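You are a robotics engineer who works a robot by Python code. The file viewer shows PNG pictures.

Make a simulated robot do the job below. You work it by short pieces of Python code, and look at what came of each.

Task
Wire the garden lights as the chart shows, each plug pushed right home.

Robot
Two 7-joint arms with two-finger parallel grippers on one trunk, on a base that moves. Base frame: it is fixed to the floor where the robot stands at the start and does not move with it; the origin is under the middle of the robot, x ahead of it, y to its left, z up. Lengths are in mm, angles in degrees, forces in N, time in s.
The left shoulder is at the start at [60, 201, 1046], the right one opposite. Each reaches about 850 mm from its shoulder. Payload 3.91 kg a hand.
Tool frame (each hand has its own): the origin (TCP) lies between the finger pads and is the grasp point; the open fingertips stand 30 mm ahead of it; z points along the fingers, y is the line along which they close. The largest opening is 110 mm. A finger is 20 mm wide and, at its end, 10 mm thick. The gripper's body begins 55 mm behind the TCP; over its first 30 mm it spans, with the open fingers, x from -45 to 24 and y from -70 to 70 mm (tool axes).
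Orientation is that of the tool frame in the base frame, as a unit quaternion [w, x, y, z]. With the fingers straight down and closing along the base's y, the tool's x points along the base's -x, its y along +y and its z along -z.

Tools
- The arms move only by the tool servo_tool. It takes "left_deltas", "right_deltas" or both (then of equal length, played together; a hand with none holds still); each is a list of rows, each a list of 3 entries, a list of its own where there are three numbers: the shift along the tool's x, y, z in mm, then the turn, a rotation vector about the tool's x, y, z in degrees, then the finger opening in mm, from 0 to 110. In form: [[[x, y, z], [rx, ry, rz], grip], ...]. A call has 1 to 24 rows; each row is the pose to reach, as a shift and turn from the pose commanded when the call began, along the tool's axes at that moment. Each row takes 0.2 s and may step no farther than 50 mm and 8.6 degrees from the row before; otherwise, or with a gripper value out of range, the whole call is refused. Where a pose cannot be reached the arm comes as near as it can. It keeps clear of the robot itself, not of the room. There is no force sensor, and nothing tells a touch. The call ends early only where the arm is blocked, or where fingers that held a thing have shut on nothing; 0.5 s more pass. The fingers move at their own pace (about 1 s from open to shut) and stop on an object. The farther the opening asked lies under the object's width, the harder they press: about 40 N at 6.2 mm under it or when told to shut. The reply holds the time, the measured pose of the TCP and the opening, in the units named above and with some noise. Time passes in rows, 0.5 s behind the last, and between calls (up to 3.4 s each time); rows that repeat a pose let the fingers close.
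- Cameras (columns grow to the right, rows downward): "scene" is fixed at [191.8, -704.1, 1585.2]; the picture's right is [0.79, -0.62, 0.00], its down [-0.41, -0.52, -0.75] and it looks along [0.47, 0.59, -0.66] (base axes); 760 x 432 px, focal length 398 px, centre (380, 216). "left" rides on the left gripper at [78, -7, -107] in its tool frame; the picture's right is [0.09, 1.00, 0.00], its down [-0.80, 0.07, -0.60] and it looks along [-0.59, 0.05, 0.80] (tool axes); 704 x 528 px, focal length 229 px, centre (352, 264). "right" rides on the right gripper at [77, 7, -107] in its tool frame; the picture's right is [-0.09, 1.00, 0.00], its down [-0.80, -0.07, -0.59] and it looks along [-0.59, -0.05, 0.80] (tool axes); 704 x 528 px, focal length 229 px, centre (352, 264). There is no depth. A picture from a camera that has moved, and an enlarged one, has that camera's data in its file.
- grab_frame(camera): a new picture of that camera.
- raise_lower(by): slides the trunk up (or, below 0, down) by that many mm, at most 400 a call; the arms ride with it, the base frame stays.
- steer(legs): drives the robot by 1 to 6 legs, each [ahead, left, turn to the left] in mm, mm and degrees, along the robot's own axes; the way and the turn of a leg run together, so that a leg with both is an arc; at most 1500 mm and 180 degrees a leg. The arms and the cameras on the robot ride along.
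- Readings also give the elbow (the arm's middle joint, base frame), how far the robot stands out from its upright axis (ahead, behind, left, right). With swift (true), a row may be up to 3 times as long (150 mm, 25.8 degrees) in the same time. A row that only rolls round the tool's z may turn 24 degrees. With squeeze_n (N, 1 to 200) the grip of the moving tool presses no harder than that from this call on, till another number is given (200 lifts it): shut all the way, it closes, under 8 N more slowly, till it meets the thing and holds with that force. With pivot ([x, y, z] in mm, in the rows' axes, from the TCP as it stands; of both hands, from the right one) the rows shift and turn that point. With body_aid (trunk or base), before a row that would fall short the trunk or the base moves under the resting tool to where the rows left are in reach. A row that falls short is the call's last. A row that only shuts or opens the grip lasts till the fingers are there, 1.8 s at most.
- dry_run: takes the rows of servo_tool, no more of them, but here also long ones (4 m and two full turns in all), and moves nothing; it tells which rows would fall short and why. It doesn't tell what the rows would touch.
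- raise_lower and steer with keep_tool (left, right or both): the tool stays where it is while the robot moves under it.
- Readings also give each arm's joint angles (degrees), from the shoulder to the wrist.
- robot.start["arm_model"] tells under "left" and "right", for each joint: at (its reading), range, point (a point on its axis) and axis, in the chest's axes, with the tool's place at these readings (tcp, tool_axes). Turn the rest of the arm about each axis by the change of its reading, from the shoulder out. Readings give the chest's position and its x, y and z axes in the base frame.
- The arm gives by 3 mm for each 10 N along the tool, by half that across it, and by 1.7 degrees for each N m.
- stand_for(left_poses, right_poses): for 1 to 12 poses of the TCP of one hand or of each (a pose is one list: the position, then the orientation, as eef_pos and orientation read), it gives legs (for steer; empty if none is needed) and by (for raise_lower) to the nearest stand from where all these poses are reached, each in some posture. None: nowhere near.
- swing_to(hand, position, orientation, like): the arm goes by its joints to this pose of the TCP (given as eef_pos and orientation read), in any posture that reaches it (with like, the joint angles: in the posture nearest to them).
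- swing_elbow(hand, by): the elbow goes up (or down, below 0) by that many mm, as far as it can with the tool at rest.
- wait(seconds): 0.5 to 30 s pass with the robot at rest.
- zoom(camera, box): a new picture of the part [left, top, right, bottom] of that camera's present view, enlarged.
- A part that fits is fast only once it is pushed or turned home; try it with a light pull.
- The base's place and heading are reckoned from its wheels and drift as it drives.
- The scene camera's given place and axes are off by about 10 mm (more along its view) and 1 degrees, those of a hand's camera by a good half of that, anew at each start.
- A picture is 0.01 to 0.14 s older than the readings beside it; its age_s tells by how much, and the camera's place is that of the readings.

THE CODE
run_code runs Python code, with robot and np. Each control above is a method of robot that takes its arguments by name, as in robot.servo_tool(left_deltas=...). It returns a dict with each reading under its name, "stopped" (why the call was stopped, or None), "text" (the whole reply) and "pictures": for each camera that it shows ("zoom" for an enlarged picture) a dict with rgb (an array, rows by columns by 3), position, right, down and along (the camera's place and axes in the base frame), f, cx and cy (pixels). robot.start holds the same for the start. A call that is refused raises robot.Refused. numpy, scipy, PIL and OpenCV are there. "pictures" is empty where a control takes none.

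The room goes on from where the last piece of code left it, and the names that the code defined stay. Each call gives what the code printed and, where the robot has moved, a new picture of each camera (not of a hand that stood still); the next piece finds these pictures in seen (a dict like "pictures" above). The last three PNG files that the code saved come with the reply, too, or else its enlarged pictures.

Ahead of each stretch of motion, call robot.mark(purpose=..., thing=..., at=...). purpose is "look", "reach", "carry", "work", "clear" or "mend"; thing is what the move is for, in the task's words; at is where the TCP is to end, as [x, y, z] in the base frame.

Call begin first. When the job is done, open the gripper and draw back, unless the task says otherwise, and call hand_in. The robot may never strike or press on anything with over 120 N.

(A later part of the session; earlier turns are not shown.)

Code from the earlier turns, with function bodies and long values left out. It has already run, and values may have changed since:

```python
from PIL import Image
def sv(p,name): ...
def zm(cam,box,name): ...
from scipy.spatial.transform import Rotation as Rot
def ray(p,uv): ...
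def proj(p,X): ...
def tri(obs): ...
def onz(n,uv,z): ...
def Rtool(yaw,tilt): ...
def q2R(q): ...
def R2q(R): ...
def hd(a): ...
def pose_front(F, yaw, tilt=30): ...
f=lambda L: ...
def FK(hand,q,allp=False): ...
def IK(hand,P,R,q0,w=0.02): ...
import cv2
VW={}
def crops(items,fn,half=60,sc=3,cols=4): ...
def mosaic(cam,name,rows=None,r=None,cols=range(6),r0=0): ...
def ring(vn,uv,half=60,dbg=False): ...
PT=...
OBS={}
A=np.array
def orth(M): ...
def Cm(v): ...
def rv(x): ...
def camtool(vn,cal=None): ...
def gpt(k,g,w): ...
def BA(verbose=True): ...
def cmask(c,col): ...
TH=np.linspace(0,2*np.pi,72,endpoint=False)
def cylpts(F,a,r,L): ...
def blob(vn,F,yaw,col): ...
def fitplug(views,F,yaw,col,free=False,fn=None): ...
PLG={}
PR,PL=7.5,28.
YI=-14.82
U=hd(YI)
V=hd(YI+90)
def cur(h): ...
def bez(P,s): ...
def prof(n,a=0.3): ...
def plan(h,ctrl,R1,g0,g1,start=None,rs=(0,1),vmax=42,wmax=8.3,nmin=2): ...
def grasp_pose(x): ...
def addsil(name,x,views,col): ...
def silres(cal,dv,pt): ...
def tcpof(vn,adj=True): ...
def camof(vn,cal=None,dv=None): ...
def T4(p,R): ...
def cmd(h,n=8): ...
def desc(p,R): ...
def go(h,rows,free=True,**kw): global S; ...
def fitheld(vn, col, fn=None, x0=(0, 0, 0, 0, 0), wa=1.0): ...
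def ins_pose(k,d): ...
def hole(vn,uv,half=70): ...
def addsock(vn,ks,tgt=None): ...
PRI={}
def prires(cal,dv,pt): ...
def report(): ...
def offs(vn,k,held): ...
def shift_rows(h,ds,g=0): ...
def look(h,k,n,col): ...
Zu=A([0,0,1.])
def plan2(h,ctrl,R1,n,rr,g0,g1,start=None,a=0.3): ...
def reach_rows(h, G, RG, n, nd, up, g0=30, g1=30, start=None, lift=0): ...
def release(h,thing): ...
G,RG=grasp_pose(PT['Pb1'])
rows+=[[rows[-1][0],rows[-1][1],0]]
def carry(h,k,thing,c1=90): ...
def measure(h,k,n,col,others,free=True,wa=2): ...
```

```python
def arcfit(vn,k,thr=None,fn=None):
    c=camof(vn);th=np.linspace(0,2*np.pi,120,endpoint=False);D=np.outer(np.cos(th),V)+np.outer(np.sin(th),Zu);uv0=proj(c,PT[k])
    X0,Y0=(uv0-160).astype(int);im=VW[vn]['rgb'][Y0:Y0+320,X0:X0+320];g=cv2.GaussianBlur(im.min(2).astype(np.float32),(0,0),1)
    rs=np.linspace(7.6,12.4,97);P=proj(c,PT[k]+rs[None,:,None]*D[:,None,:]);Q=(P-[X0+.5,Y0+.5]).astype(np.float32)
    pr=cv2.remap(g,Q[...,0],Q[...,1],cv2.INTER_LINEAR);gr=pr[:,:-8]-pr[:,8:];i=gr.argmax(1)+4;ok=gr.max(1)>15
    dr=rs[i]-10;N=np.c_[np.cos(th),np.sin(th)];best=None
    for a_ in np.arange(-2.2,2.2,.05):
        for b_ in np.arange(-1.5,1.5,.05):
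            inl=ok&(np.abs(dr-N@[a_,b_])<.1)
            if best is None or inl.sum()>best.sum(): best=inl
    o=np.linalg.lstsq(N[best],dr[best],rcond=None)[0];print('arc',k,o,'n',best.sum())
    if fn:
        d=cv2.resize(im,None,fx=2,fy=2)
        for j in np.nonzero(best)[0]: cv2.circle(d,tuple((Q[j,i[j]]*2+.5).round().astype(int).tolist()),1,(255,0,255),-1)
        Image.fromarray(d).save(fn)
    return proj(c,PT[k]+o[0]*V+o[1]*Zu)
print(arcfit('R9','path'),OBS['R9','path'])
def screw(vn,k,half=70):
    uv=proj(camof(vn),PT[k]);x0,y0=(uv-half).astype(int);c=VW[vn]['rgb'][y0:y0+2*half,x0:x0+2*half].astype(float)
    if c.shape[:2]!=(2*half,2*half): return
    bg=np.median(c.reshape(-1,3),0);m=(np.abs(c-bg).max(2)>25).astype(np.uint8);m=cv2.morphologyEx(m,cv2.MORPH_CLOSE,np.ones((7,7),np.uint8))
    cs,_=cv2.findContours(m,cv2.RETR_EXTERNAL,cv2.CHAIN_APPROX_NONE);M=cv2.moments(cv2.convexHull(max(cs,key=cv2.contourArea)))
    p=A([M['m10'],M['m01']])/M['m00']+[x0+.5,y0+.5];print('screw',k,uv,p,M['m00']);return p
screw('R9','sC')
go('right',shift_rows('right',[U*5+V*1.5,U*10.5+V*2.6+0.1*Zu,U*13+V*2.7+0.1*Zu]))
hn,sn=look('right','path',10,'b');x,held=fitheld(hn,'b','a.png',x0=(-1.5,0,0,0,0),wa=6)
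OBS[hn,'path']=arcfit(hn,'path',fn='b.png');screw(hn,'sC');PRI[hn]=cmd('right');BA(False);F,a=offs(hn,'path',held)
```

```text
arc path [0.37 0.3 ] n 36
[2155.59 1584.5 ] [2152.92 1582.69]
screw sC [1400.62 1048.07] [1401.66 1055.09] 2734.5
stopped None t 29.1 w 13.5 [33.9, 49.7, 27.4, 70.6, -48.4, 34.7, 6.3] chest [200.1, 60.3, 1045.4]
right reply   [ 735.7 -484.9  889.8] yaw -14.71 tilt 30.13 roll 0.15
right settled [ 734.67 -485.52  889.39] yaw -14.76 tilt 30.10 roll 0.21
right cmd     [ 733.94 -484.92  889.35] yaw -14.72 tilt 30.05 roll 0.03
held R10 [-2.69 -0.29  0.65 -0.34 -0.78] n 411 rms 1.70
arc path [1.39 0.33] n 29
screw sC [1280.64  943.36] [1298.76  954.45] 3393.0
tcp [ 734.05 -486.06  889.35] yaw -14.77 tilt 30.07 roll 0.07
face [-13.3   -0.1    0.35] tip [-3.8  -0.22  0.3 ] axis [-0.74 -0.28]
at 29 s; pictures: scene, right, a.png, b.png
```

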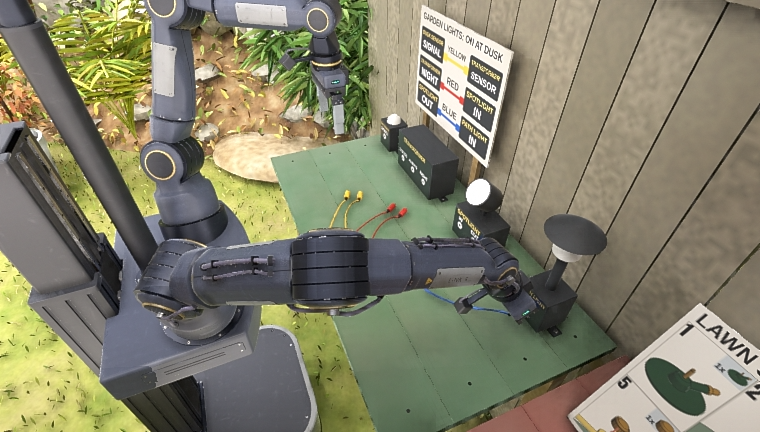

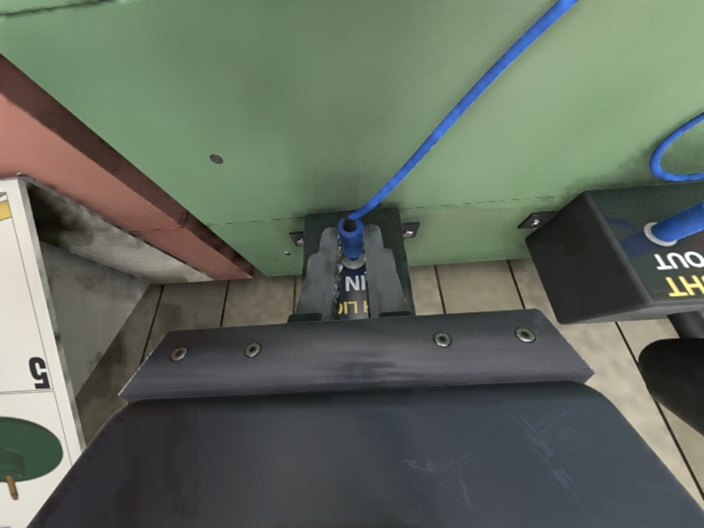

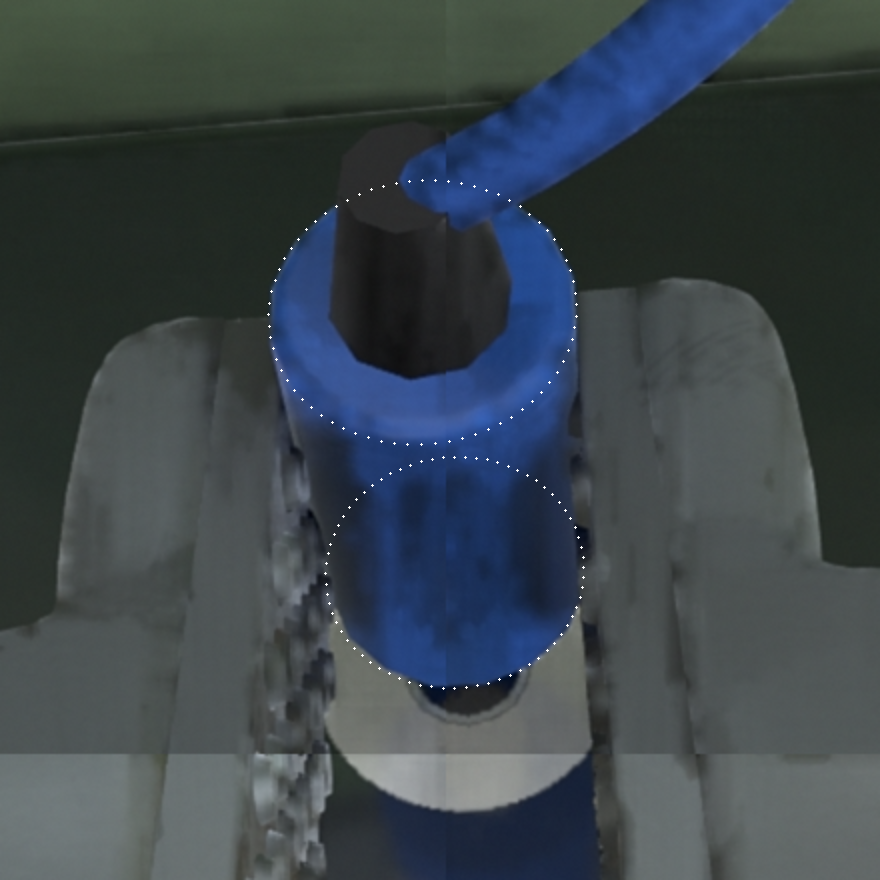

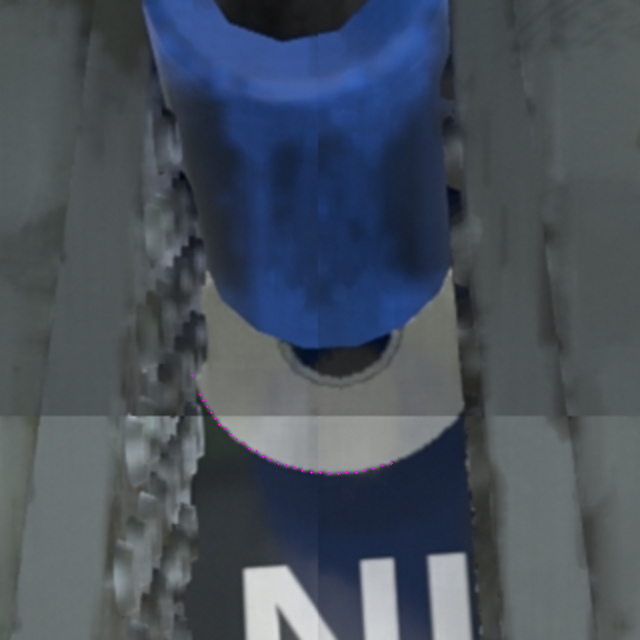

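```python
robot.mark(purpose='work',thing='blue plug into path light IN',at=ins_pose('path',-2)[0].round(1).tolist())
go('right',shift_rows('right',[U*d+0.1*V-0.1*Zu for d in (3,6.5,10.5,14,17)]),free=False)
def after(h,k,n,col,rings=(),scr=(),x0=(-1.5,0,0,0,0)):
    hn,sn=look(h,k,n,col);x,held=fitheld(hn,col,'a.png',x0=x0,wa=6)
    addsock(hn,rings)
    for s_ in scr: OBS[hn,s_]=screw(hn,s_)
    BA(False);arcfit(hn,k);return offs(hn,k,held)
for vn in ('R9','R10'): OBS[vn,'sC']=screw(vn,'sC')
F,a=after('right','path',11,'b',scr=['sC'])
```

```text
stopped None t 30.6 w 13.5 [33.4, 52.5, 29.3, 65.8, -49.4, 38.1, 5.6] chest [198.6, 61.0, 1045.5]
right reply   [ 748.  -487.9  889.1] yaw -14.80 tilt 29.42 roll 0.20
right settled [ 746.04 -488.25  888.53] yaw -14.78 tilt 29.44 roll 0.16
right cmd     [ 750.4  -489.17  889.25] yaw -14.72 tilt 30.05 roll 0.03
screw sC [1400.59 1048.21] [1401.66 1055.09] 2734.5
screw sC [1297.48  945.51] [1298.78  954.53] 3414.5
held R11 [-3.17 -0.08  0.95 -0.64 -0.33] n 376 rms 1.50
screw sC [1210.79  851.66] [1225.17  851.99] 4347.5
arc path [ 0.19 -0.21] n 28
tcp [ 745.86 -488.89  888.97] yaw -14.75 tilt 29.42 roll 0.00
face [-1.91  0.22 -0.04] tip [ 7.59  0.18 -0.24] axis [-0.26 -1.23]
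at 31 s; pictures: scene, right, b.png, a.png
```

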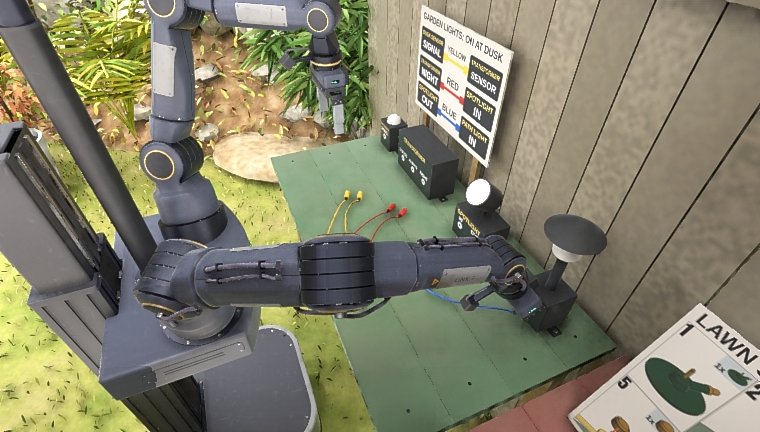

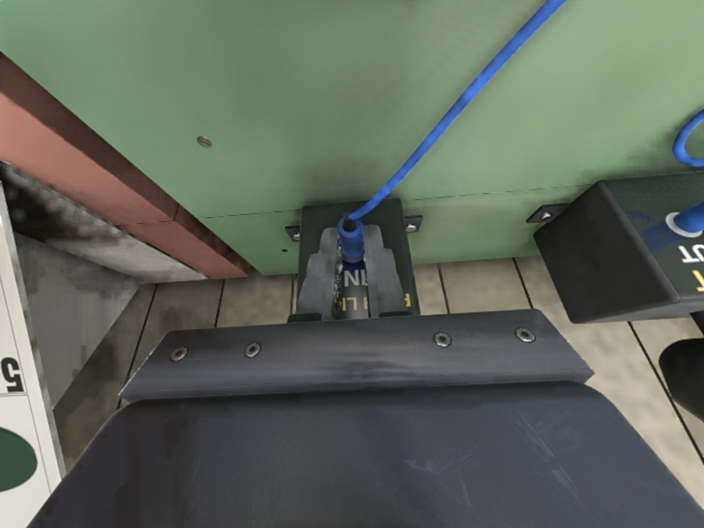

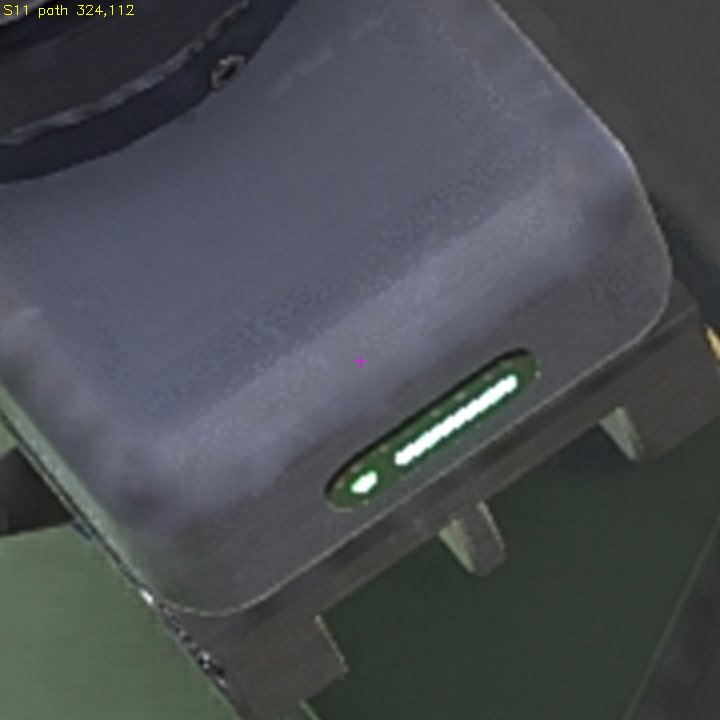

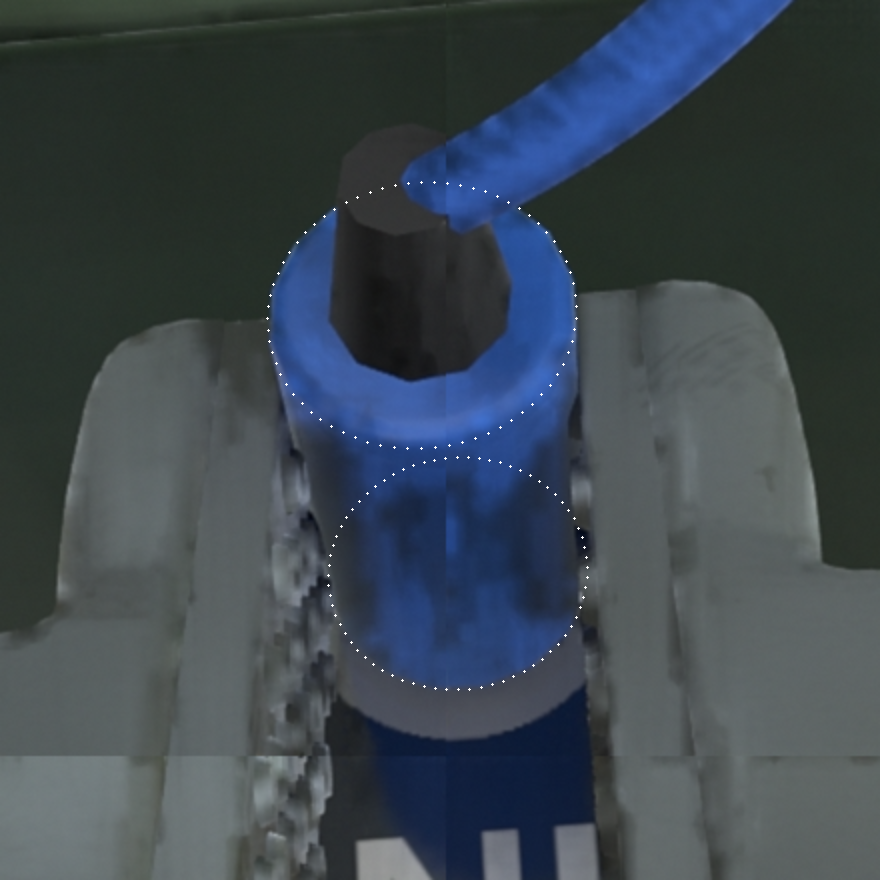

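```python
go('right',shift_rows('right',[U*d for d in (1.8,3.2)]),free=False)
F,a=after('right','path',12,'b',scr=['sC'])
crops([(n,(2118,1545),'') for n in ('R5','R6','R11','R12')],'c.png',half=70,sc=3,cols=2)
```

```text
stopped None t 31.2 w 13.5 [33.2, 52.9, 29.4, 65.0, -49.3, 38.6, 5.2] chest [198.5, 61.0, 1045.5]
right reply   [ 751.3 -489.6  890. ] yaw -14.69 tilt 29.31 roll 0.16
right settled [ 749.37 -490.44  890.07] yaw -14.79 tilt 29.37 roll 0.16
right cmd     [ 753.49 -490.    889.25] yaw -14.72 tilt 30.05 roll 0.03
held R12 [-3.28  0.11  1.03 -0.73  0.08] n 356 rms 1.29
screw sC [1204.79  809.39] [1208.3   831.58] 3581.5
arc path [-0.2   0.01] n 26
tcp [ 748.47 -490.08  889.33] yaw -14.94 tilt 29.30 roll 0.29
face [ 0.66 -0.    0.27] tip [10.16 -0.01  0.03] axis [-0.03 -1.43]
at 31 s; pictures: scene, b.png, a.png, c.png
```

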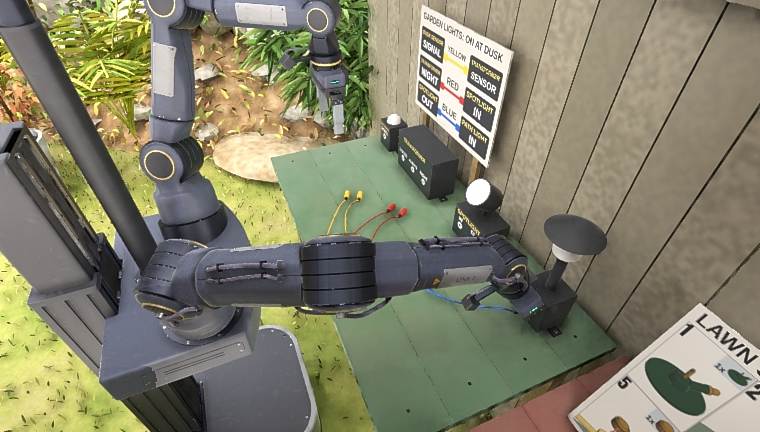

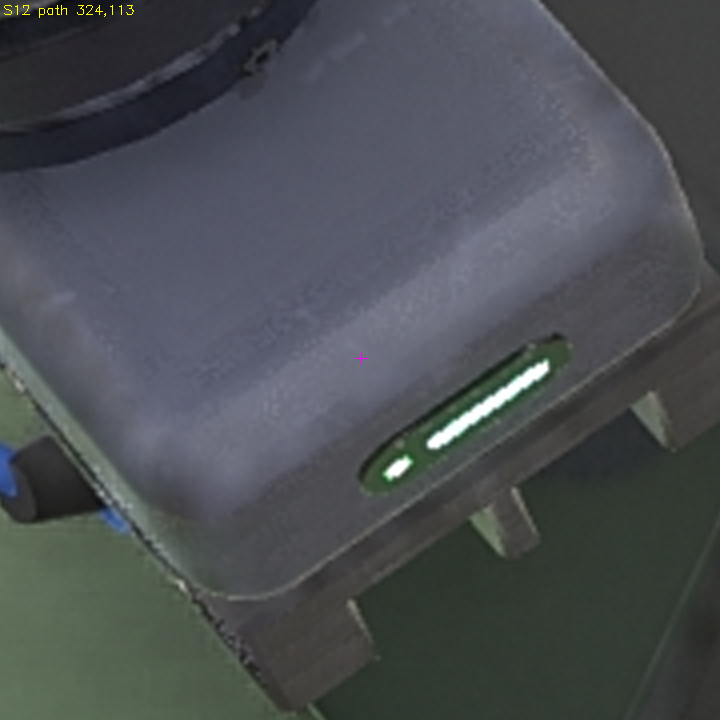

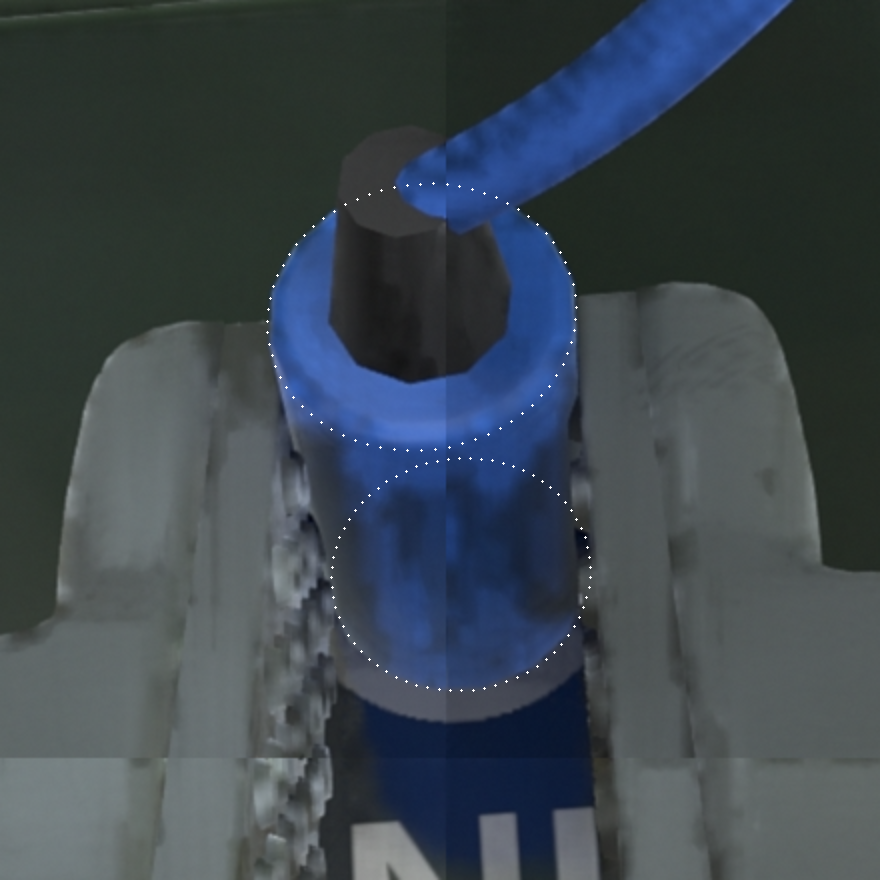

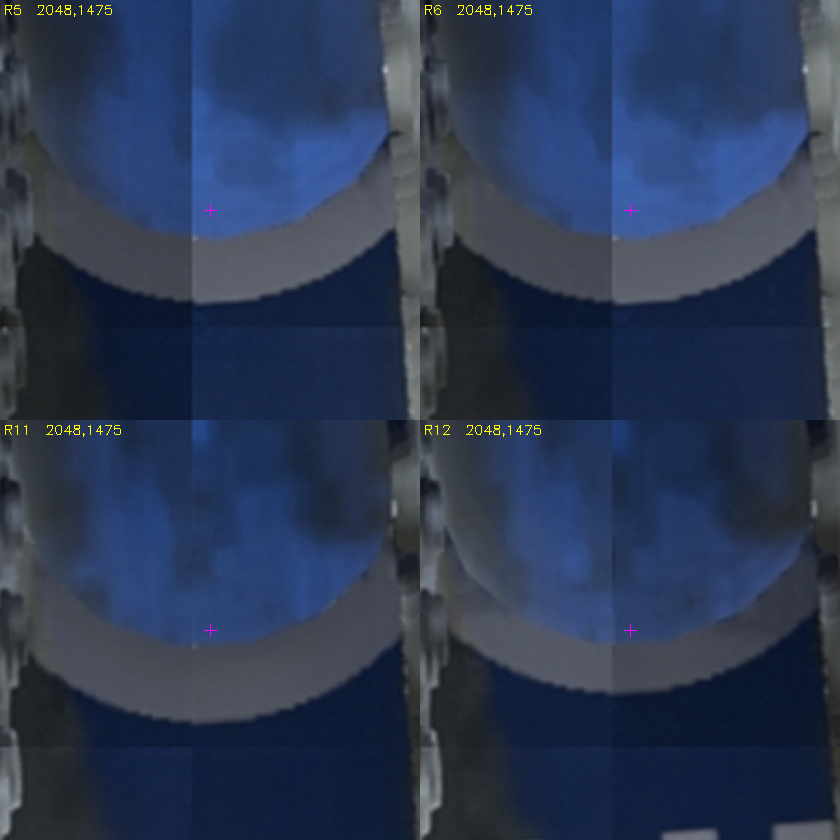

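```python
def overlay(items,fn,px=500,cols=2,span=22):
    T=[]
    for vn,k,F,a in items:
        c=camof(vn);ringp=PT[k]+RR*(np.outer(np.cos(TH),V)+np.outer(np.sin(TH),Zu));P=proj(c,np.r_[cylpts(F,a,PR,PL),ringp]);c0=(P.max(0)+P.min(0))/2;s=px/(np.ptp(P,axis=0).max()*1.2)
        im=cv2.warpAffine(VW[vn]['rgb'],A([[s,0,px/2-s*(c0[0]-.5)],[0,s,px/2-s*(c0[1]-.5)]]),(px,px),flags=cv2.INTER_CUBIC)
        for p in (P-c0)*s+px/2: cv2.circle(im,(int(round(p[0])),int(round(p[1]))),1,(255,0,255),-1)
        cv2.putText(im,vn+' '+k,(3,14),0,.5,(255,255,0),1);T.append(im)
    while len(T)%cols: T.append(T[0]*0)
    Image.fromarray(np.vstack([np.hstack(T[i:i+cols]) for i in range(0,len(T),cols)])).save(fn)
for vn,k in [('R4','sin'),('R5','sin'),('R7','sin'),('R4','path'),('S1','sout'),('S1','path'),('L1','night')]:
    c=camof(vn);b=ring(vn,proj(c,PT[k]),160 if vn[0]=='R' else 60);e=cv2.fitEllipse(proj(c,PT[k]+10*(np.outer(np.cos(TH),V)+np.outer(np.sin(TH),Zu))).astype(np.float32));print(vn,k,10*(b[2]+(1 if vn[0]=='R' else .25))/A(e[1]))
RR=10.0
overlay([(vn,'sout',PT['sout'],U) for vn in ('S7','R7','R9','R10')],'a.png',px=600)
```

```text
R4 sin [9.66 9.68]
R5 sin [9.65 9.69]
R7 sin [9.63 9.68]
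R4 path [9.64 9.59]
S1 sout [9.87 9.73]
S1 path [9.73 9.67]
L1 night [9.77 9.7 ]
at 31 s; pictures: a.png
```

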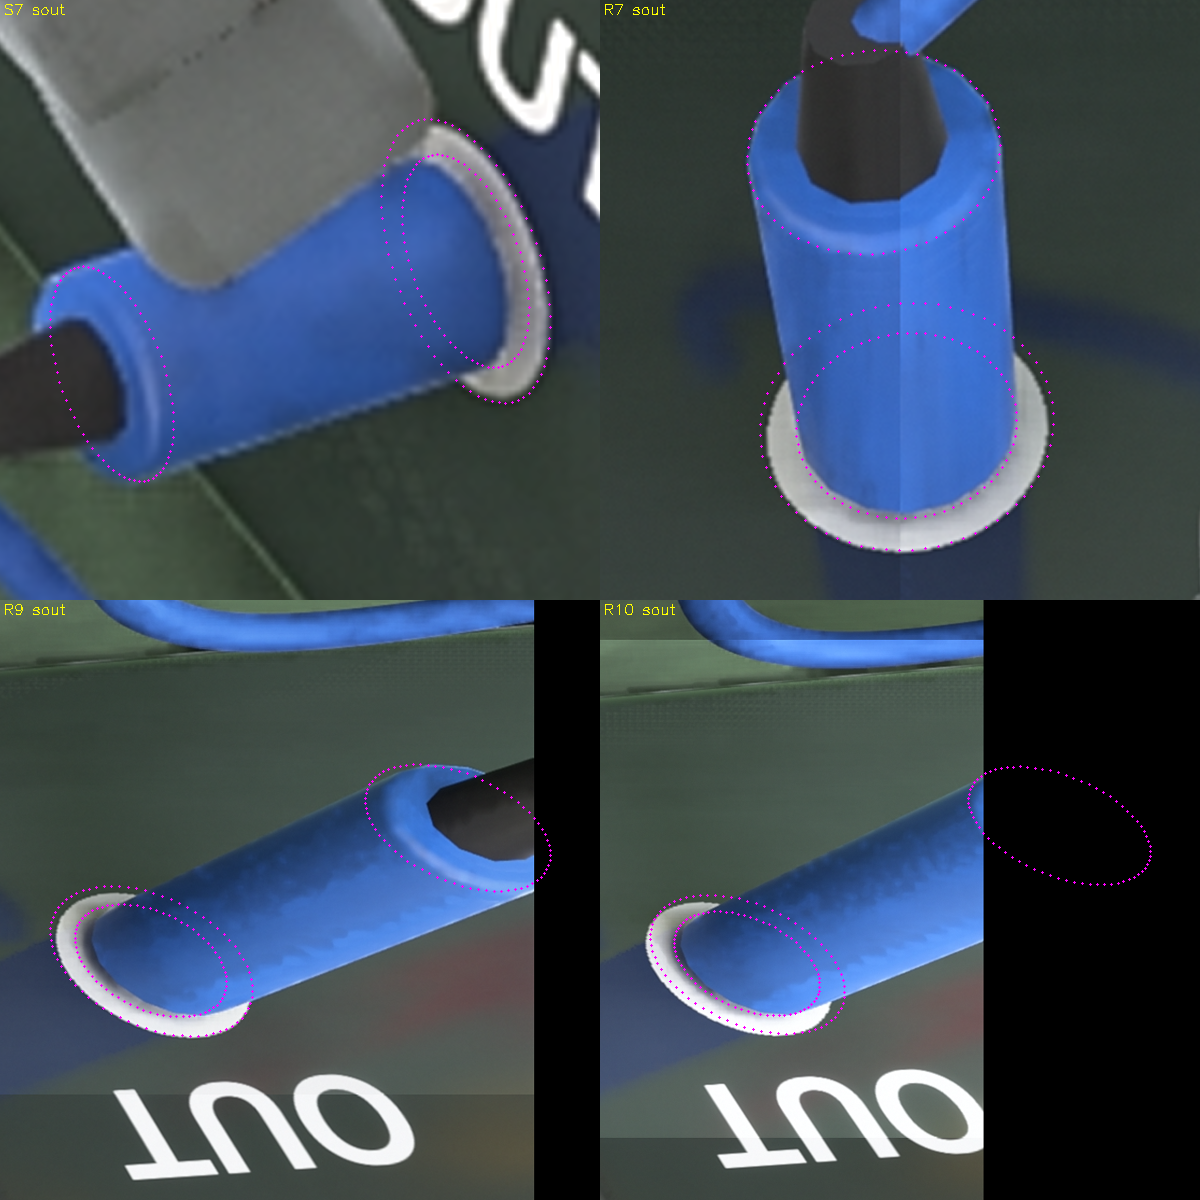

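```python
RR=9.67
import inspect
def arcfit(vn,k,fn=None):
    c=camof(vn);th=np.linspace(0,2*np.pi,120,endpoint=False);D=np.outer(np.cos(th),V)+np.outer(np.sin(th),Zu);uv0=proj(c,PT[k])
    X0,Y0=(uv0-160).astype(int);im=VW[vn]['rgb'][Y0:Y0+320,X0:X0+320];g=cv2.GaussianBlur(im.min(2).astype(np.float32),(0,0),1)
    rs=RR+np.linspace(-2.4,2.4,97);P=proj(c,PT[k]+rs[None,:,None]*D[:,None,:]);Q=(P-[X0+.5,Y0+.5]).astype(np.float32)
    pr=cv2.remap(g,Q[...,0],Q[...,1],cv2.INTER_LINEAR);gr=pr[:,:-8]-pr[:,8:];i=gr.argmax(1)+4;ok=gr.max(1)>15
    dr=rs[i]-RR;N=np.c_[np.cos(th),np.sin(th)];best=None
    for a_ in np.arange(-2.2,2.2,.05):
        for b_ in np.arange(-1.8,1.8,.05):
            inl=ok&(np.abs(dr-N@[a_,b_])<.1)
            if best is None or inl.sum()>best.sum(): best=inl
    o=np.linalg.lstsq(N[best],dr[best],rcond=None)[0];print('arc',vn,k,o,'n',best.sum())
    return proj(c,PT[k]+o[0]*V+o[1]*Zu)
for vn in ('R11','R12'): OBS[vn,'sC']=screw(vn,'sC',110)
for vn in ('R10','R11','R12'): OBS[vn,'path']=arcfit(vn,'path')
go('right',shift_rows('right',[U*d for d in (1.6,3.0)]),free=False)
hn,sn=look('right','path',13,'b');x,held=fitheld(hn,'b',x0=(-3,0,0,0,0),wa=6);OBS[hn,'sC']=screw(hn,'sC',110);OBS[hn,'path']=arcfit(hn,'path');BA(False)
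for vn in ('R11','R12','R13'): offs(vn,'path',held)
crops([(n,(2118,1545),'') for n in ('R12','R13')]+[(n,(2112,1350),'') for n in ('R12','R13')]+[(n,(414,202),'') for n in ('S12','S13')],'c.png',half=100,sc=2,cols=2)
```

```text
screw sC [1224.9   852.24] [1225.17  851.99] 4347.5
screw sC [1208.31  831.14] [1207.36  825.19] 4601.5
arc R10 path [-0.19  0.4 ] n 39
arc R11 path [0.13 0.16] n 30
arc R12 path [-0.23  0.37] n 31
stopped None t 31.7 w 13.5 [33.0, 53.1, 29.4, 64.5, -49.2, 39.0, 5.0] chest [197.3, 60.5, 1046.0]
right reply   [ 751.4 -489.6  890.1] yaw -14.72 tilt 28.97 roll 0.00
right settled [ 747.77 -490.02  890.04] yaw -14.65 tilt 29.17 roll 0.15
right cmd     [ 756.39 -490.77  889.26] yaw -14.72 tilt 30.05 roll 0.03
held R13 [-3.33  0.19  1.05 -0.72  0.25] n 362 rms 1.27
screw sC [1218.85  827.99] [1209.19  824.44] 4654.5
arc R13 path [-0.41  0.66] n 29
tcp [ 745.89 -489.16  889.09] yaw -14.81 tilt 29.45 roll 0.06
face [-2.13  0.38 -0.03] tip [ 7.37  0.42 -0.24] axis [ 0.27 -1.27]
tcp [ 748.63 -490.01  889.14] yaw -14.76 tilt 29.25 roll 0.10
face [ 0.65  0.29 -0.07] tip [10.15  0.34 -0.31] axis [ 0.31 -1.47]
tcp [ 748.28 -489.91  889.33] yaw -14.53 tilt 29.20 roll 0.13
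face [0.27 0.4  0.1 ] tip [ 9.76  0.49 -0.15] axis [ 0.55 -1.52]
at 32 s; pictures: scene, b.png, c.png
```

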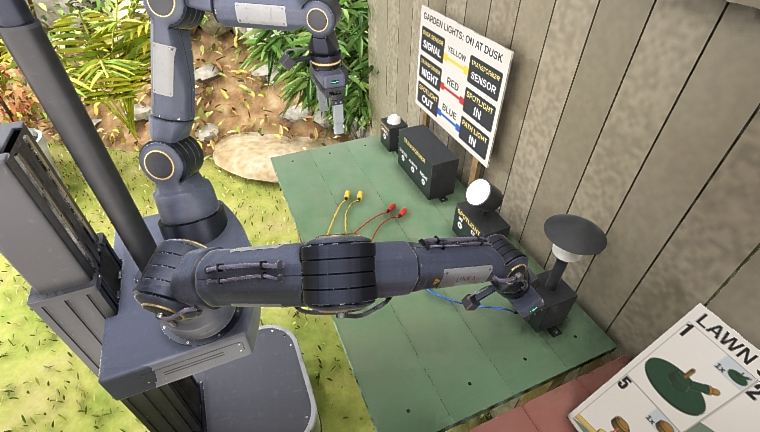

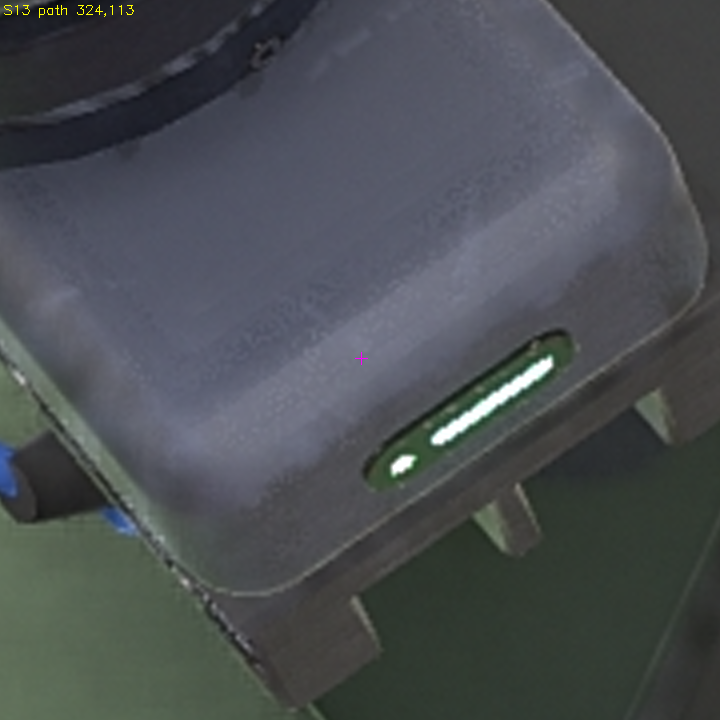

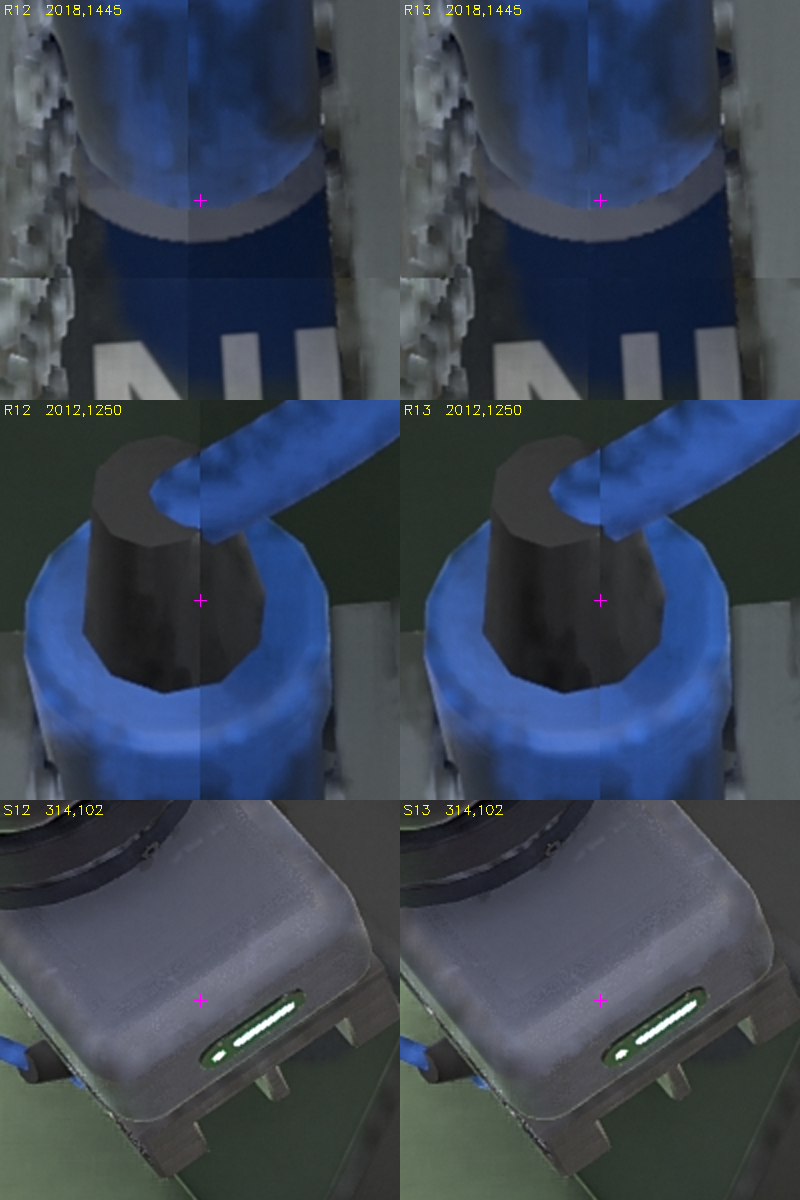

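```python
robot.mark(purpose='work',thing='light pull on blue plug in path light IN',at=[748.4,-490,889.2])
go('right',shift_rows('right',[-U*d for d in (4,7.5,9.4)]),free=False)
hn,sn=look('right','path',14,'b')
crops([(n,(2118,1545),'') for n in ('R13','R14')]+[(n,(380,202),'') for n in ('S13','S14')],'b.png',half=100,sc=2,cols=2)
```

```text
stopped None t 32.5 w 13.5 [33.4, 52.2, 28.9, 66.4, -49.6, 36.9, 6.1] chest [198.9, 60.1, 1044.7]
right reply   [ 751.  -489.4  889.7] yaw -14.85 tilt 30.03 roll 0.06
right settled [ 748.88 -490.44  888.15] yaw -14.94 tilt 30.07 roll 0.03
right cmd     [ 747.3  -488.36  889.26] yaw -14.72 tilt 30.05 roll 0.03
at 33 s; pictures: scene, b.png
```

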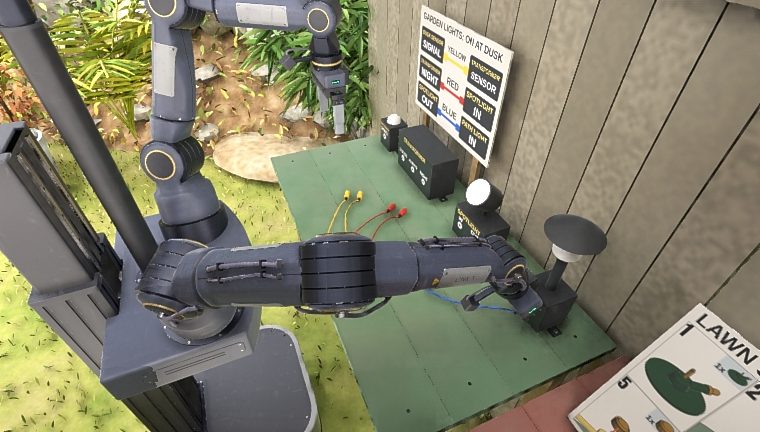

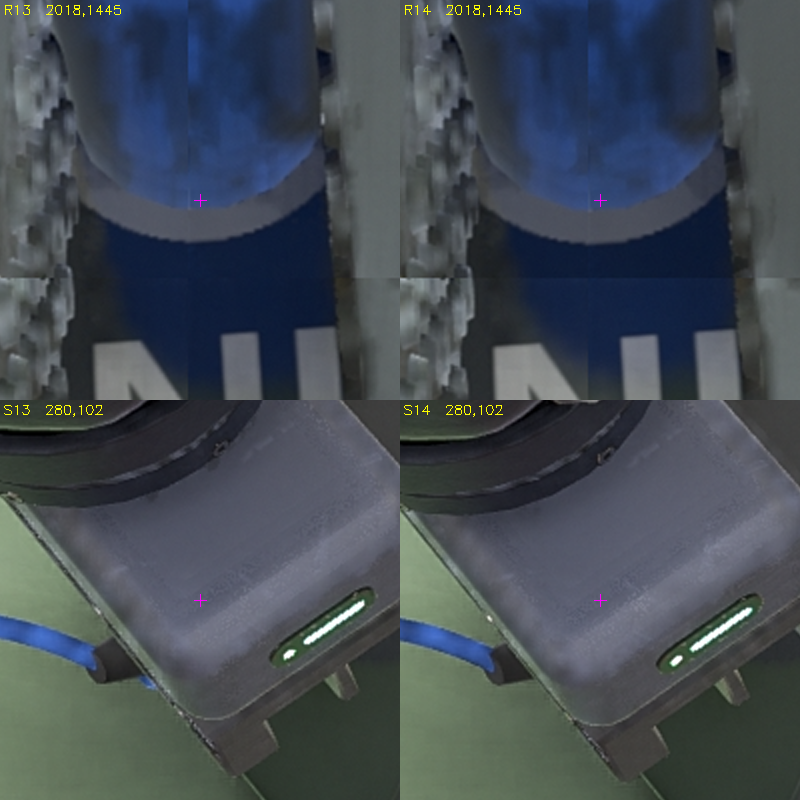

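```python
release('right','blue plug in path light IN')
hn,sn=look('right','path',15,'b');PRI[hn]=cmd('right');OBS[hn,'sC']=screw(hn,'sC',110);BA(False);OBS[hn,'path']=arcfit(hn,'path');OBS[hn,'sout']=arcfit(hn,'sout');OBS['R7','sout']=arcfit('R7','sout');BA(False)
overlay([(hn,'path',PT['path'],U),('R7','sout',PT['sout'],U),(sn,'path',PT['path'],U),(hn,'sout',PT['sout'],U)],'b.png');report()
```

```text
stopped None t 34.4 w 30.3 [34.3, 45.7, 30.1, 71.1, -47.3, 38.9, 6.0] chest [198.4, 60.6, 1044.7]
right reply   [ 729.8 -483.4  929.4] yaw -15.01 tilt 30.07 roll -0.02
right settled [ 728.94 -483.14  929.8 ] yaw -14.93 tilt 30.09 roll 0.12
right cmd     [ 729.3  -483.83  930.09] yaw -14.74 tilt 30.08 roll 0.12
screw sC [1381.13  742.35] [1389.44  738.25] 3023.5
arc R15 path [-0.02 -0.1 ] n 63
arc R15 sout [ 0.35 -0.34] n 81
arc R7 sout [-0.11  0.42] n 52
scene [ 5.    2.67 10.87 -0.24 -0.16 -0.63  0.06]
right [-0.62 -3.07  5.31 -0.08  0.23  0.08  0.04]
left [  0.48  -1.98 -11.1    0.02  -0.46   0.04   0.06]
pre [-0. -0. -0.  0.  0.  0.]
g [ 23.97  45.99  25.25 -65.12   9.69   1.02  29.64]
tz [819.74]
{'path': array([ 771.01, -495.88,  864.97]), 'sout': array([ 826.73, -284.93,  865.13]), 'sin': array([ 842.9 , -222.84,  865.13]), 'night': array([896.14, -21.52, 864.96]), 'always': array([914.02,  46.23, 864.96]), 'sensor': array([931.94, 114.01, 864.96]), 'signal': array([970.1 , 258.73, 864.95])}
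[]
at 34 s; pictures: scene, right, b.png
```

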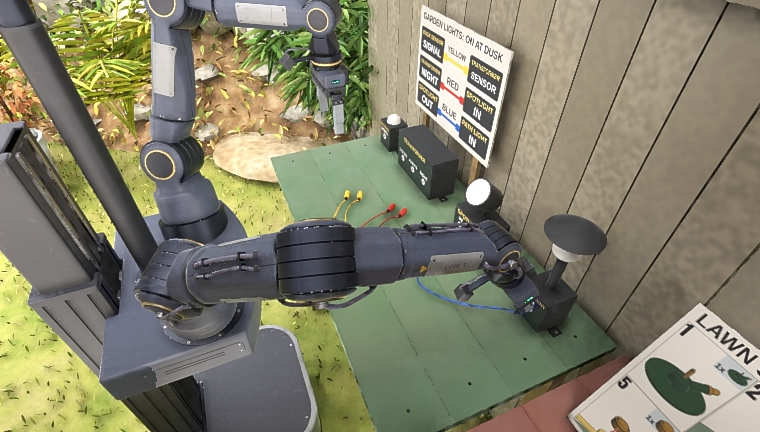

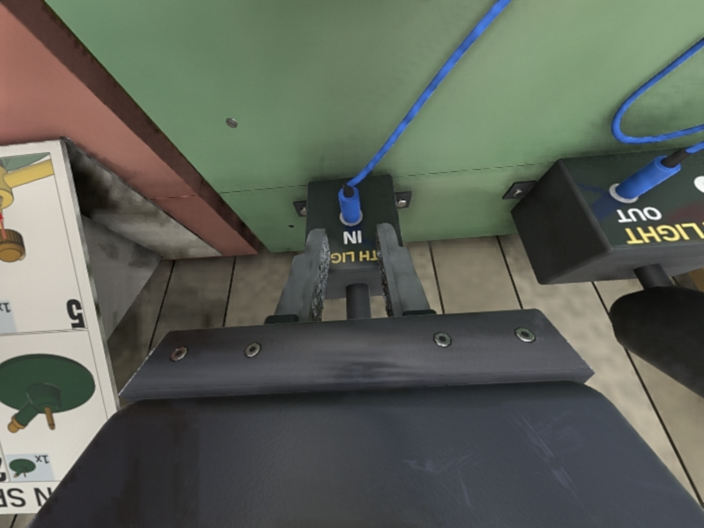

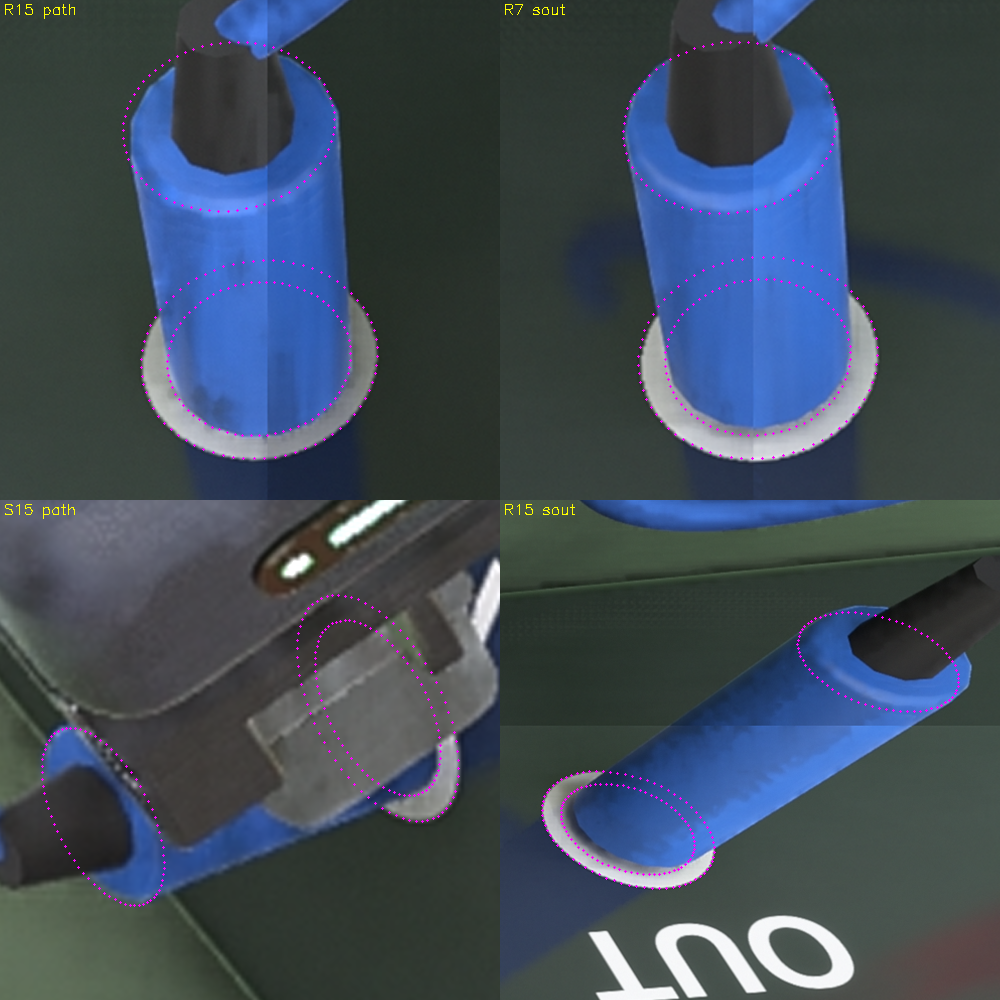

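```python
G=A([799.4,-278.0,889.4]);b=-0.42*U+0.91*Zu
rows=plan2('right',[G+50*b,G+45*b,G],Rtool(YI,30),15,(0,10),30,30)
p0,R0=cmd('right');w=rows[-1][1]
rows+=[[rows[-1][0],w,0]]
print(robot.dry_run(right_deltas=rows)['text'])
robot.mark(purpose='mend',thing='blue plug in spotlight OUT, not right home',at=G.round(1).tolist())
go('right',rows,free=False)
hn,sn=look('right','sout',16,'b');x,held=fitheld(hn,'b','a.png',wa=3)
```

```text
max step 36.1 mm 0.02 deg last [[-16.0, -6.0, 31.0], [-12.0, -1.0, 25.0], [-8.0, 1.0, 18.0], [-5.0, 1.0, 11.0], [-2.0, 1.0, 6.0], [-1.0, 0.0, 2.0], [0.0, 0.0, 0.0]]
every row is in reach
stopped None t 38.5 w 13.1 [5.7, 52.6, 15.8, 78.0, -63.1, 33.9, 44.5] chest [199.7, 62.1, 1045.0]
right reply   [ 799.3 -276.8  888.3] yaw -14.71 tilt 30.02 roll 0.14
right settled [ 797.83 -276.9   889.79] yaw -14.74 tilt 30.05 roll 0.17
right cmd     [ 799.4 -278.   889.4] yaw -14.82 tilt 30.00 roll -0.00
held R16 [ 7.18 -0.16 -1.69  3.98  0.31] n 346 rms 2.08
at 39 s; pictures: scene, right, b.png, a.png
```

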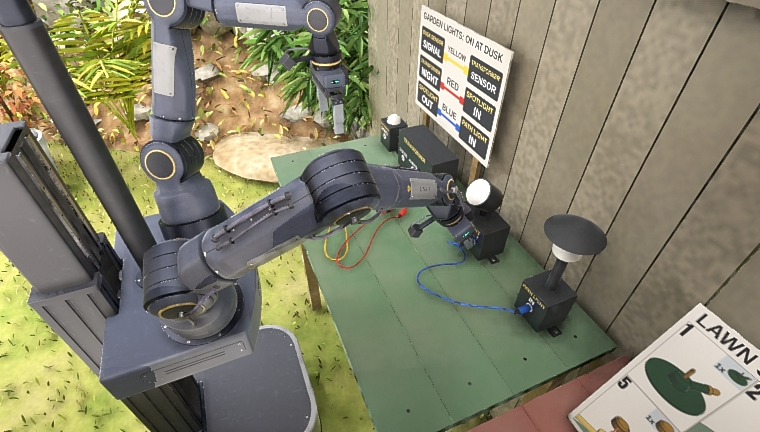

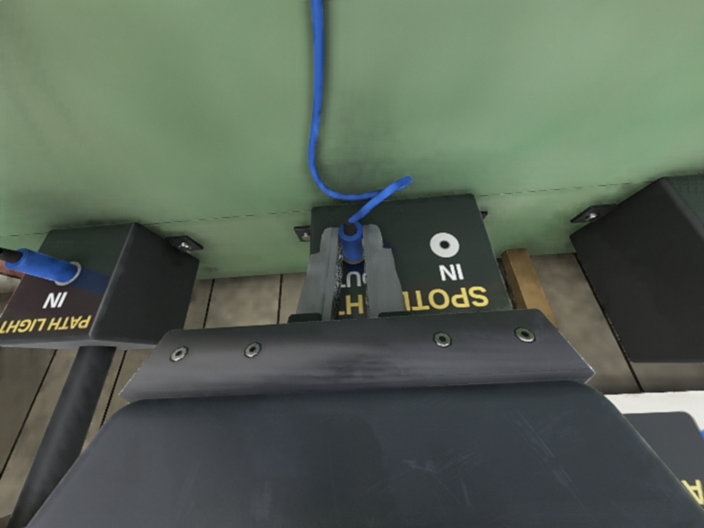

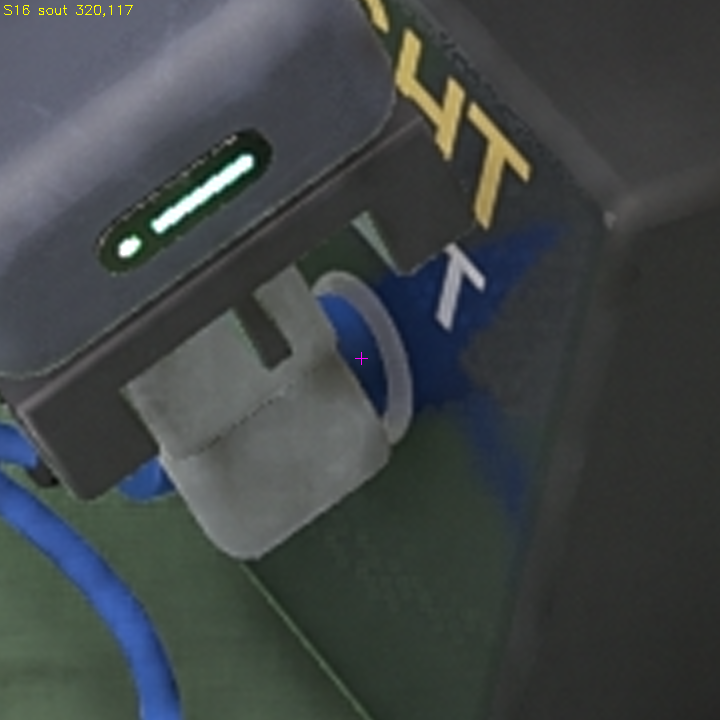

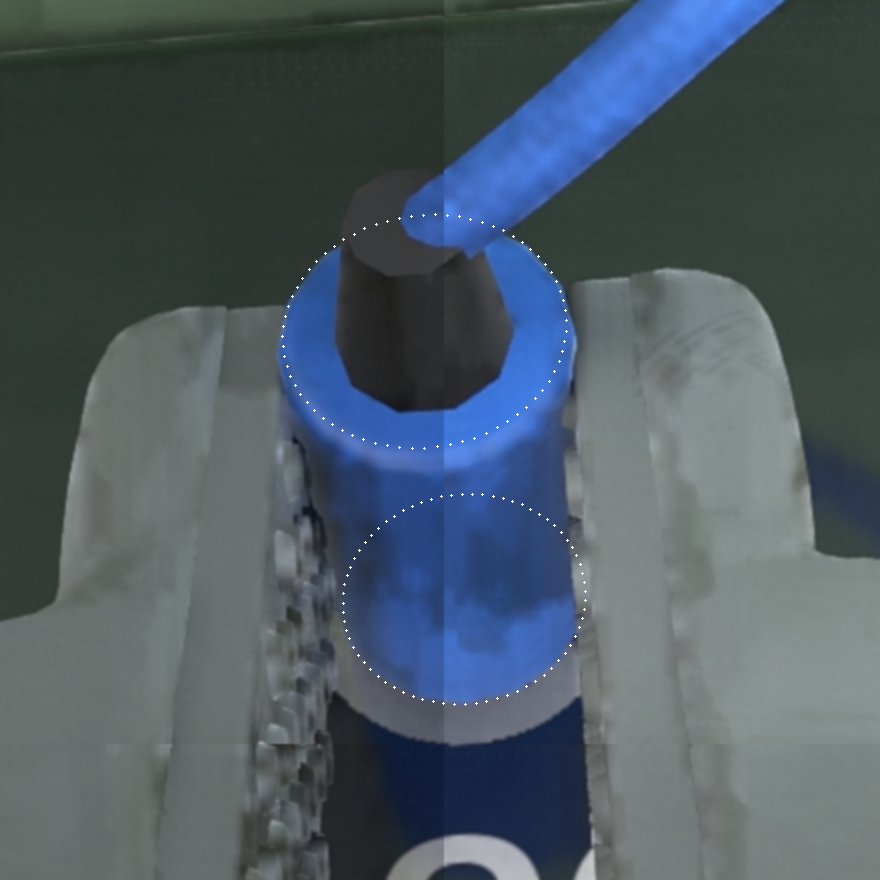

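```python
robot.mark(purpose='mend',thing='press blue plug right home in spotlight OUT',at=[800.7,-278.3,889.4])
go('right',shift_rows('right',[U*d for d in (3.5,6.8,9.2)]),free=False)
hn,sn=look('right','sout',17,'b')
crops([(n,(2118,1545),'') for n in ('R16','R17')]+[(n,(380,202),'') for n in ('S16','S17')],'b.png',half=70,sc=3,cols=2)
```

```text
stopped None t 39.3 w 13.1 [6.0, 53.7, 16.9, 75.8, -61.4, 36.0, 42.1] chest [197.6, 62.5, 1046.1]
right reply   [ 801.1 -277.4  889.6] yaw -14.91 tilt 28.95 roll 0.17
right settled [ 800.19 -277.55  888.76] yaw -14.85 tilt 29.03 roll 0.08
right cmd     [ 808.3  -280.35  889.4 ] yaw -14.82 tilt 30.00 roll -0.00
at 39 s; pictures: scene, b.png
```

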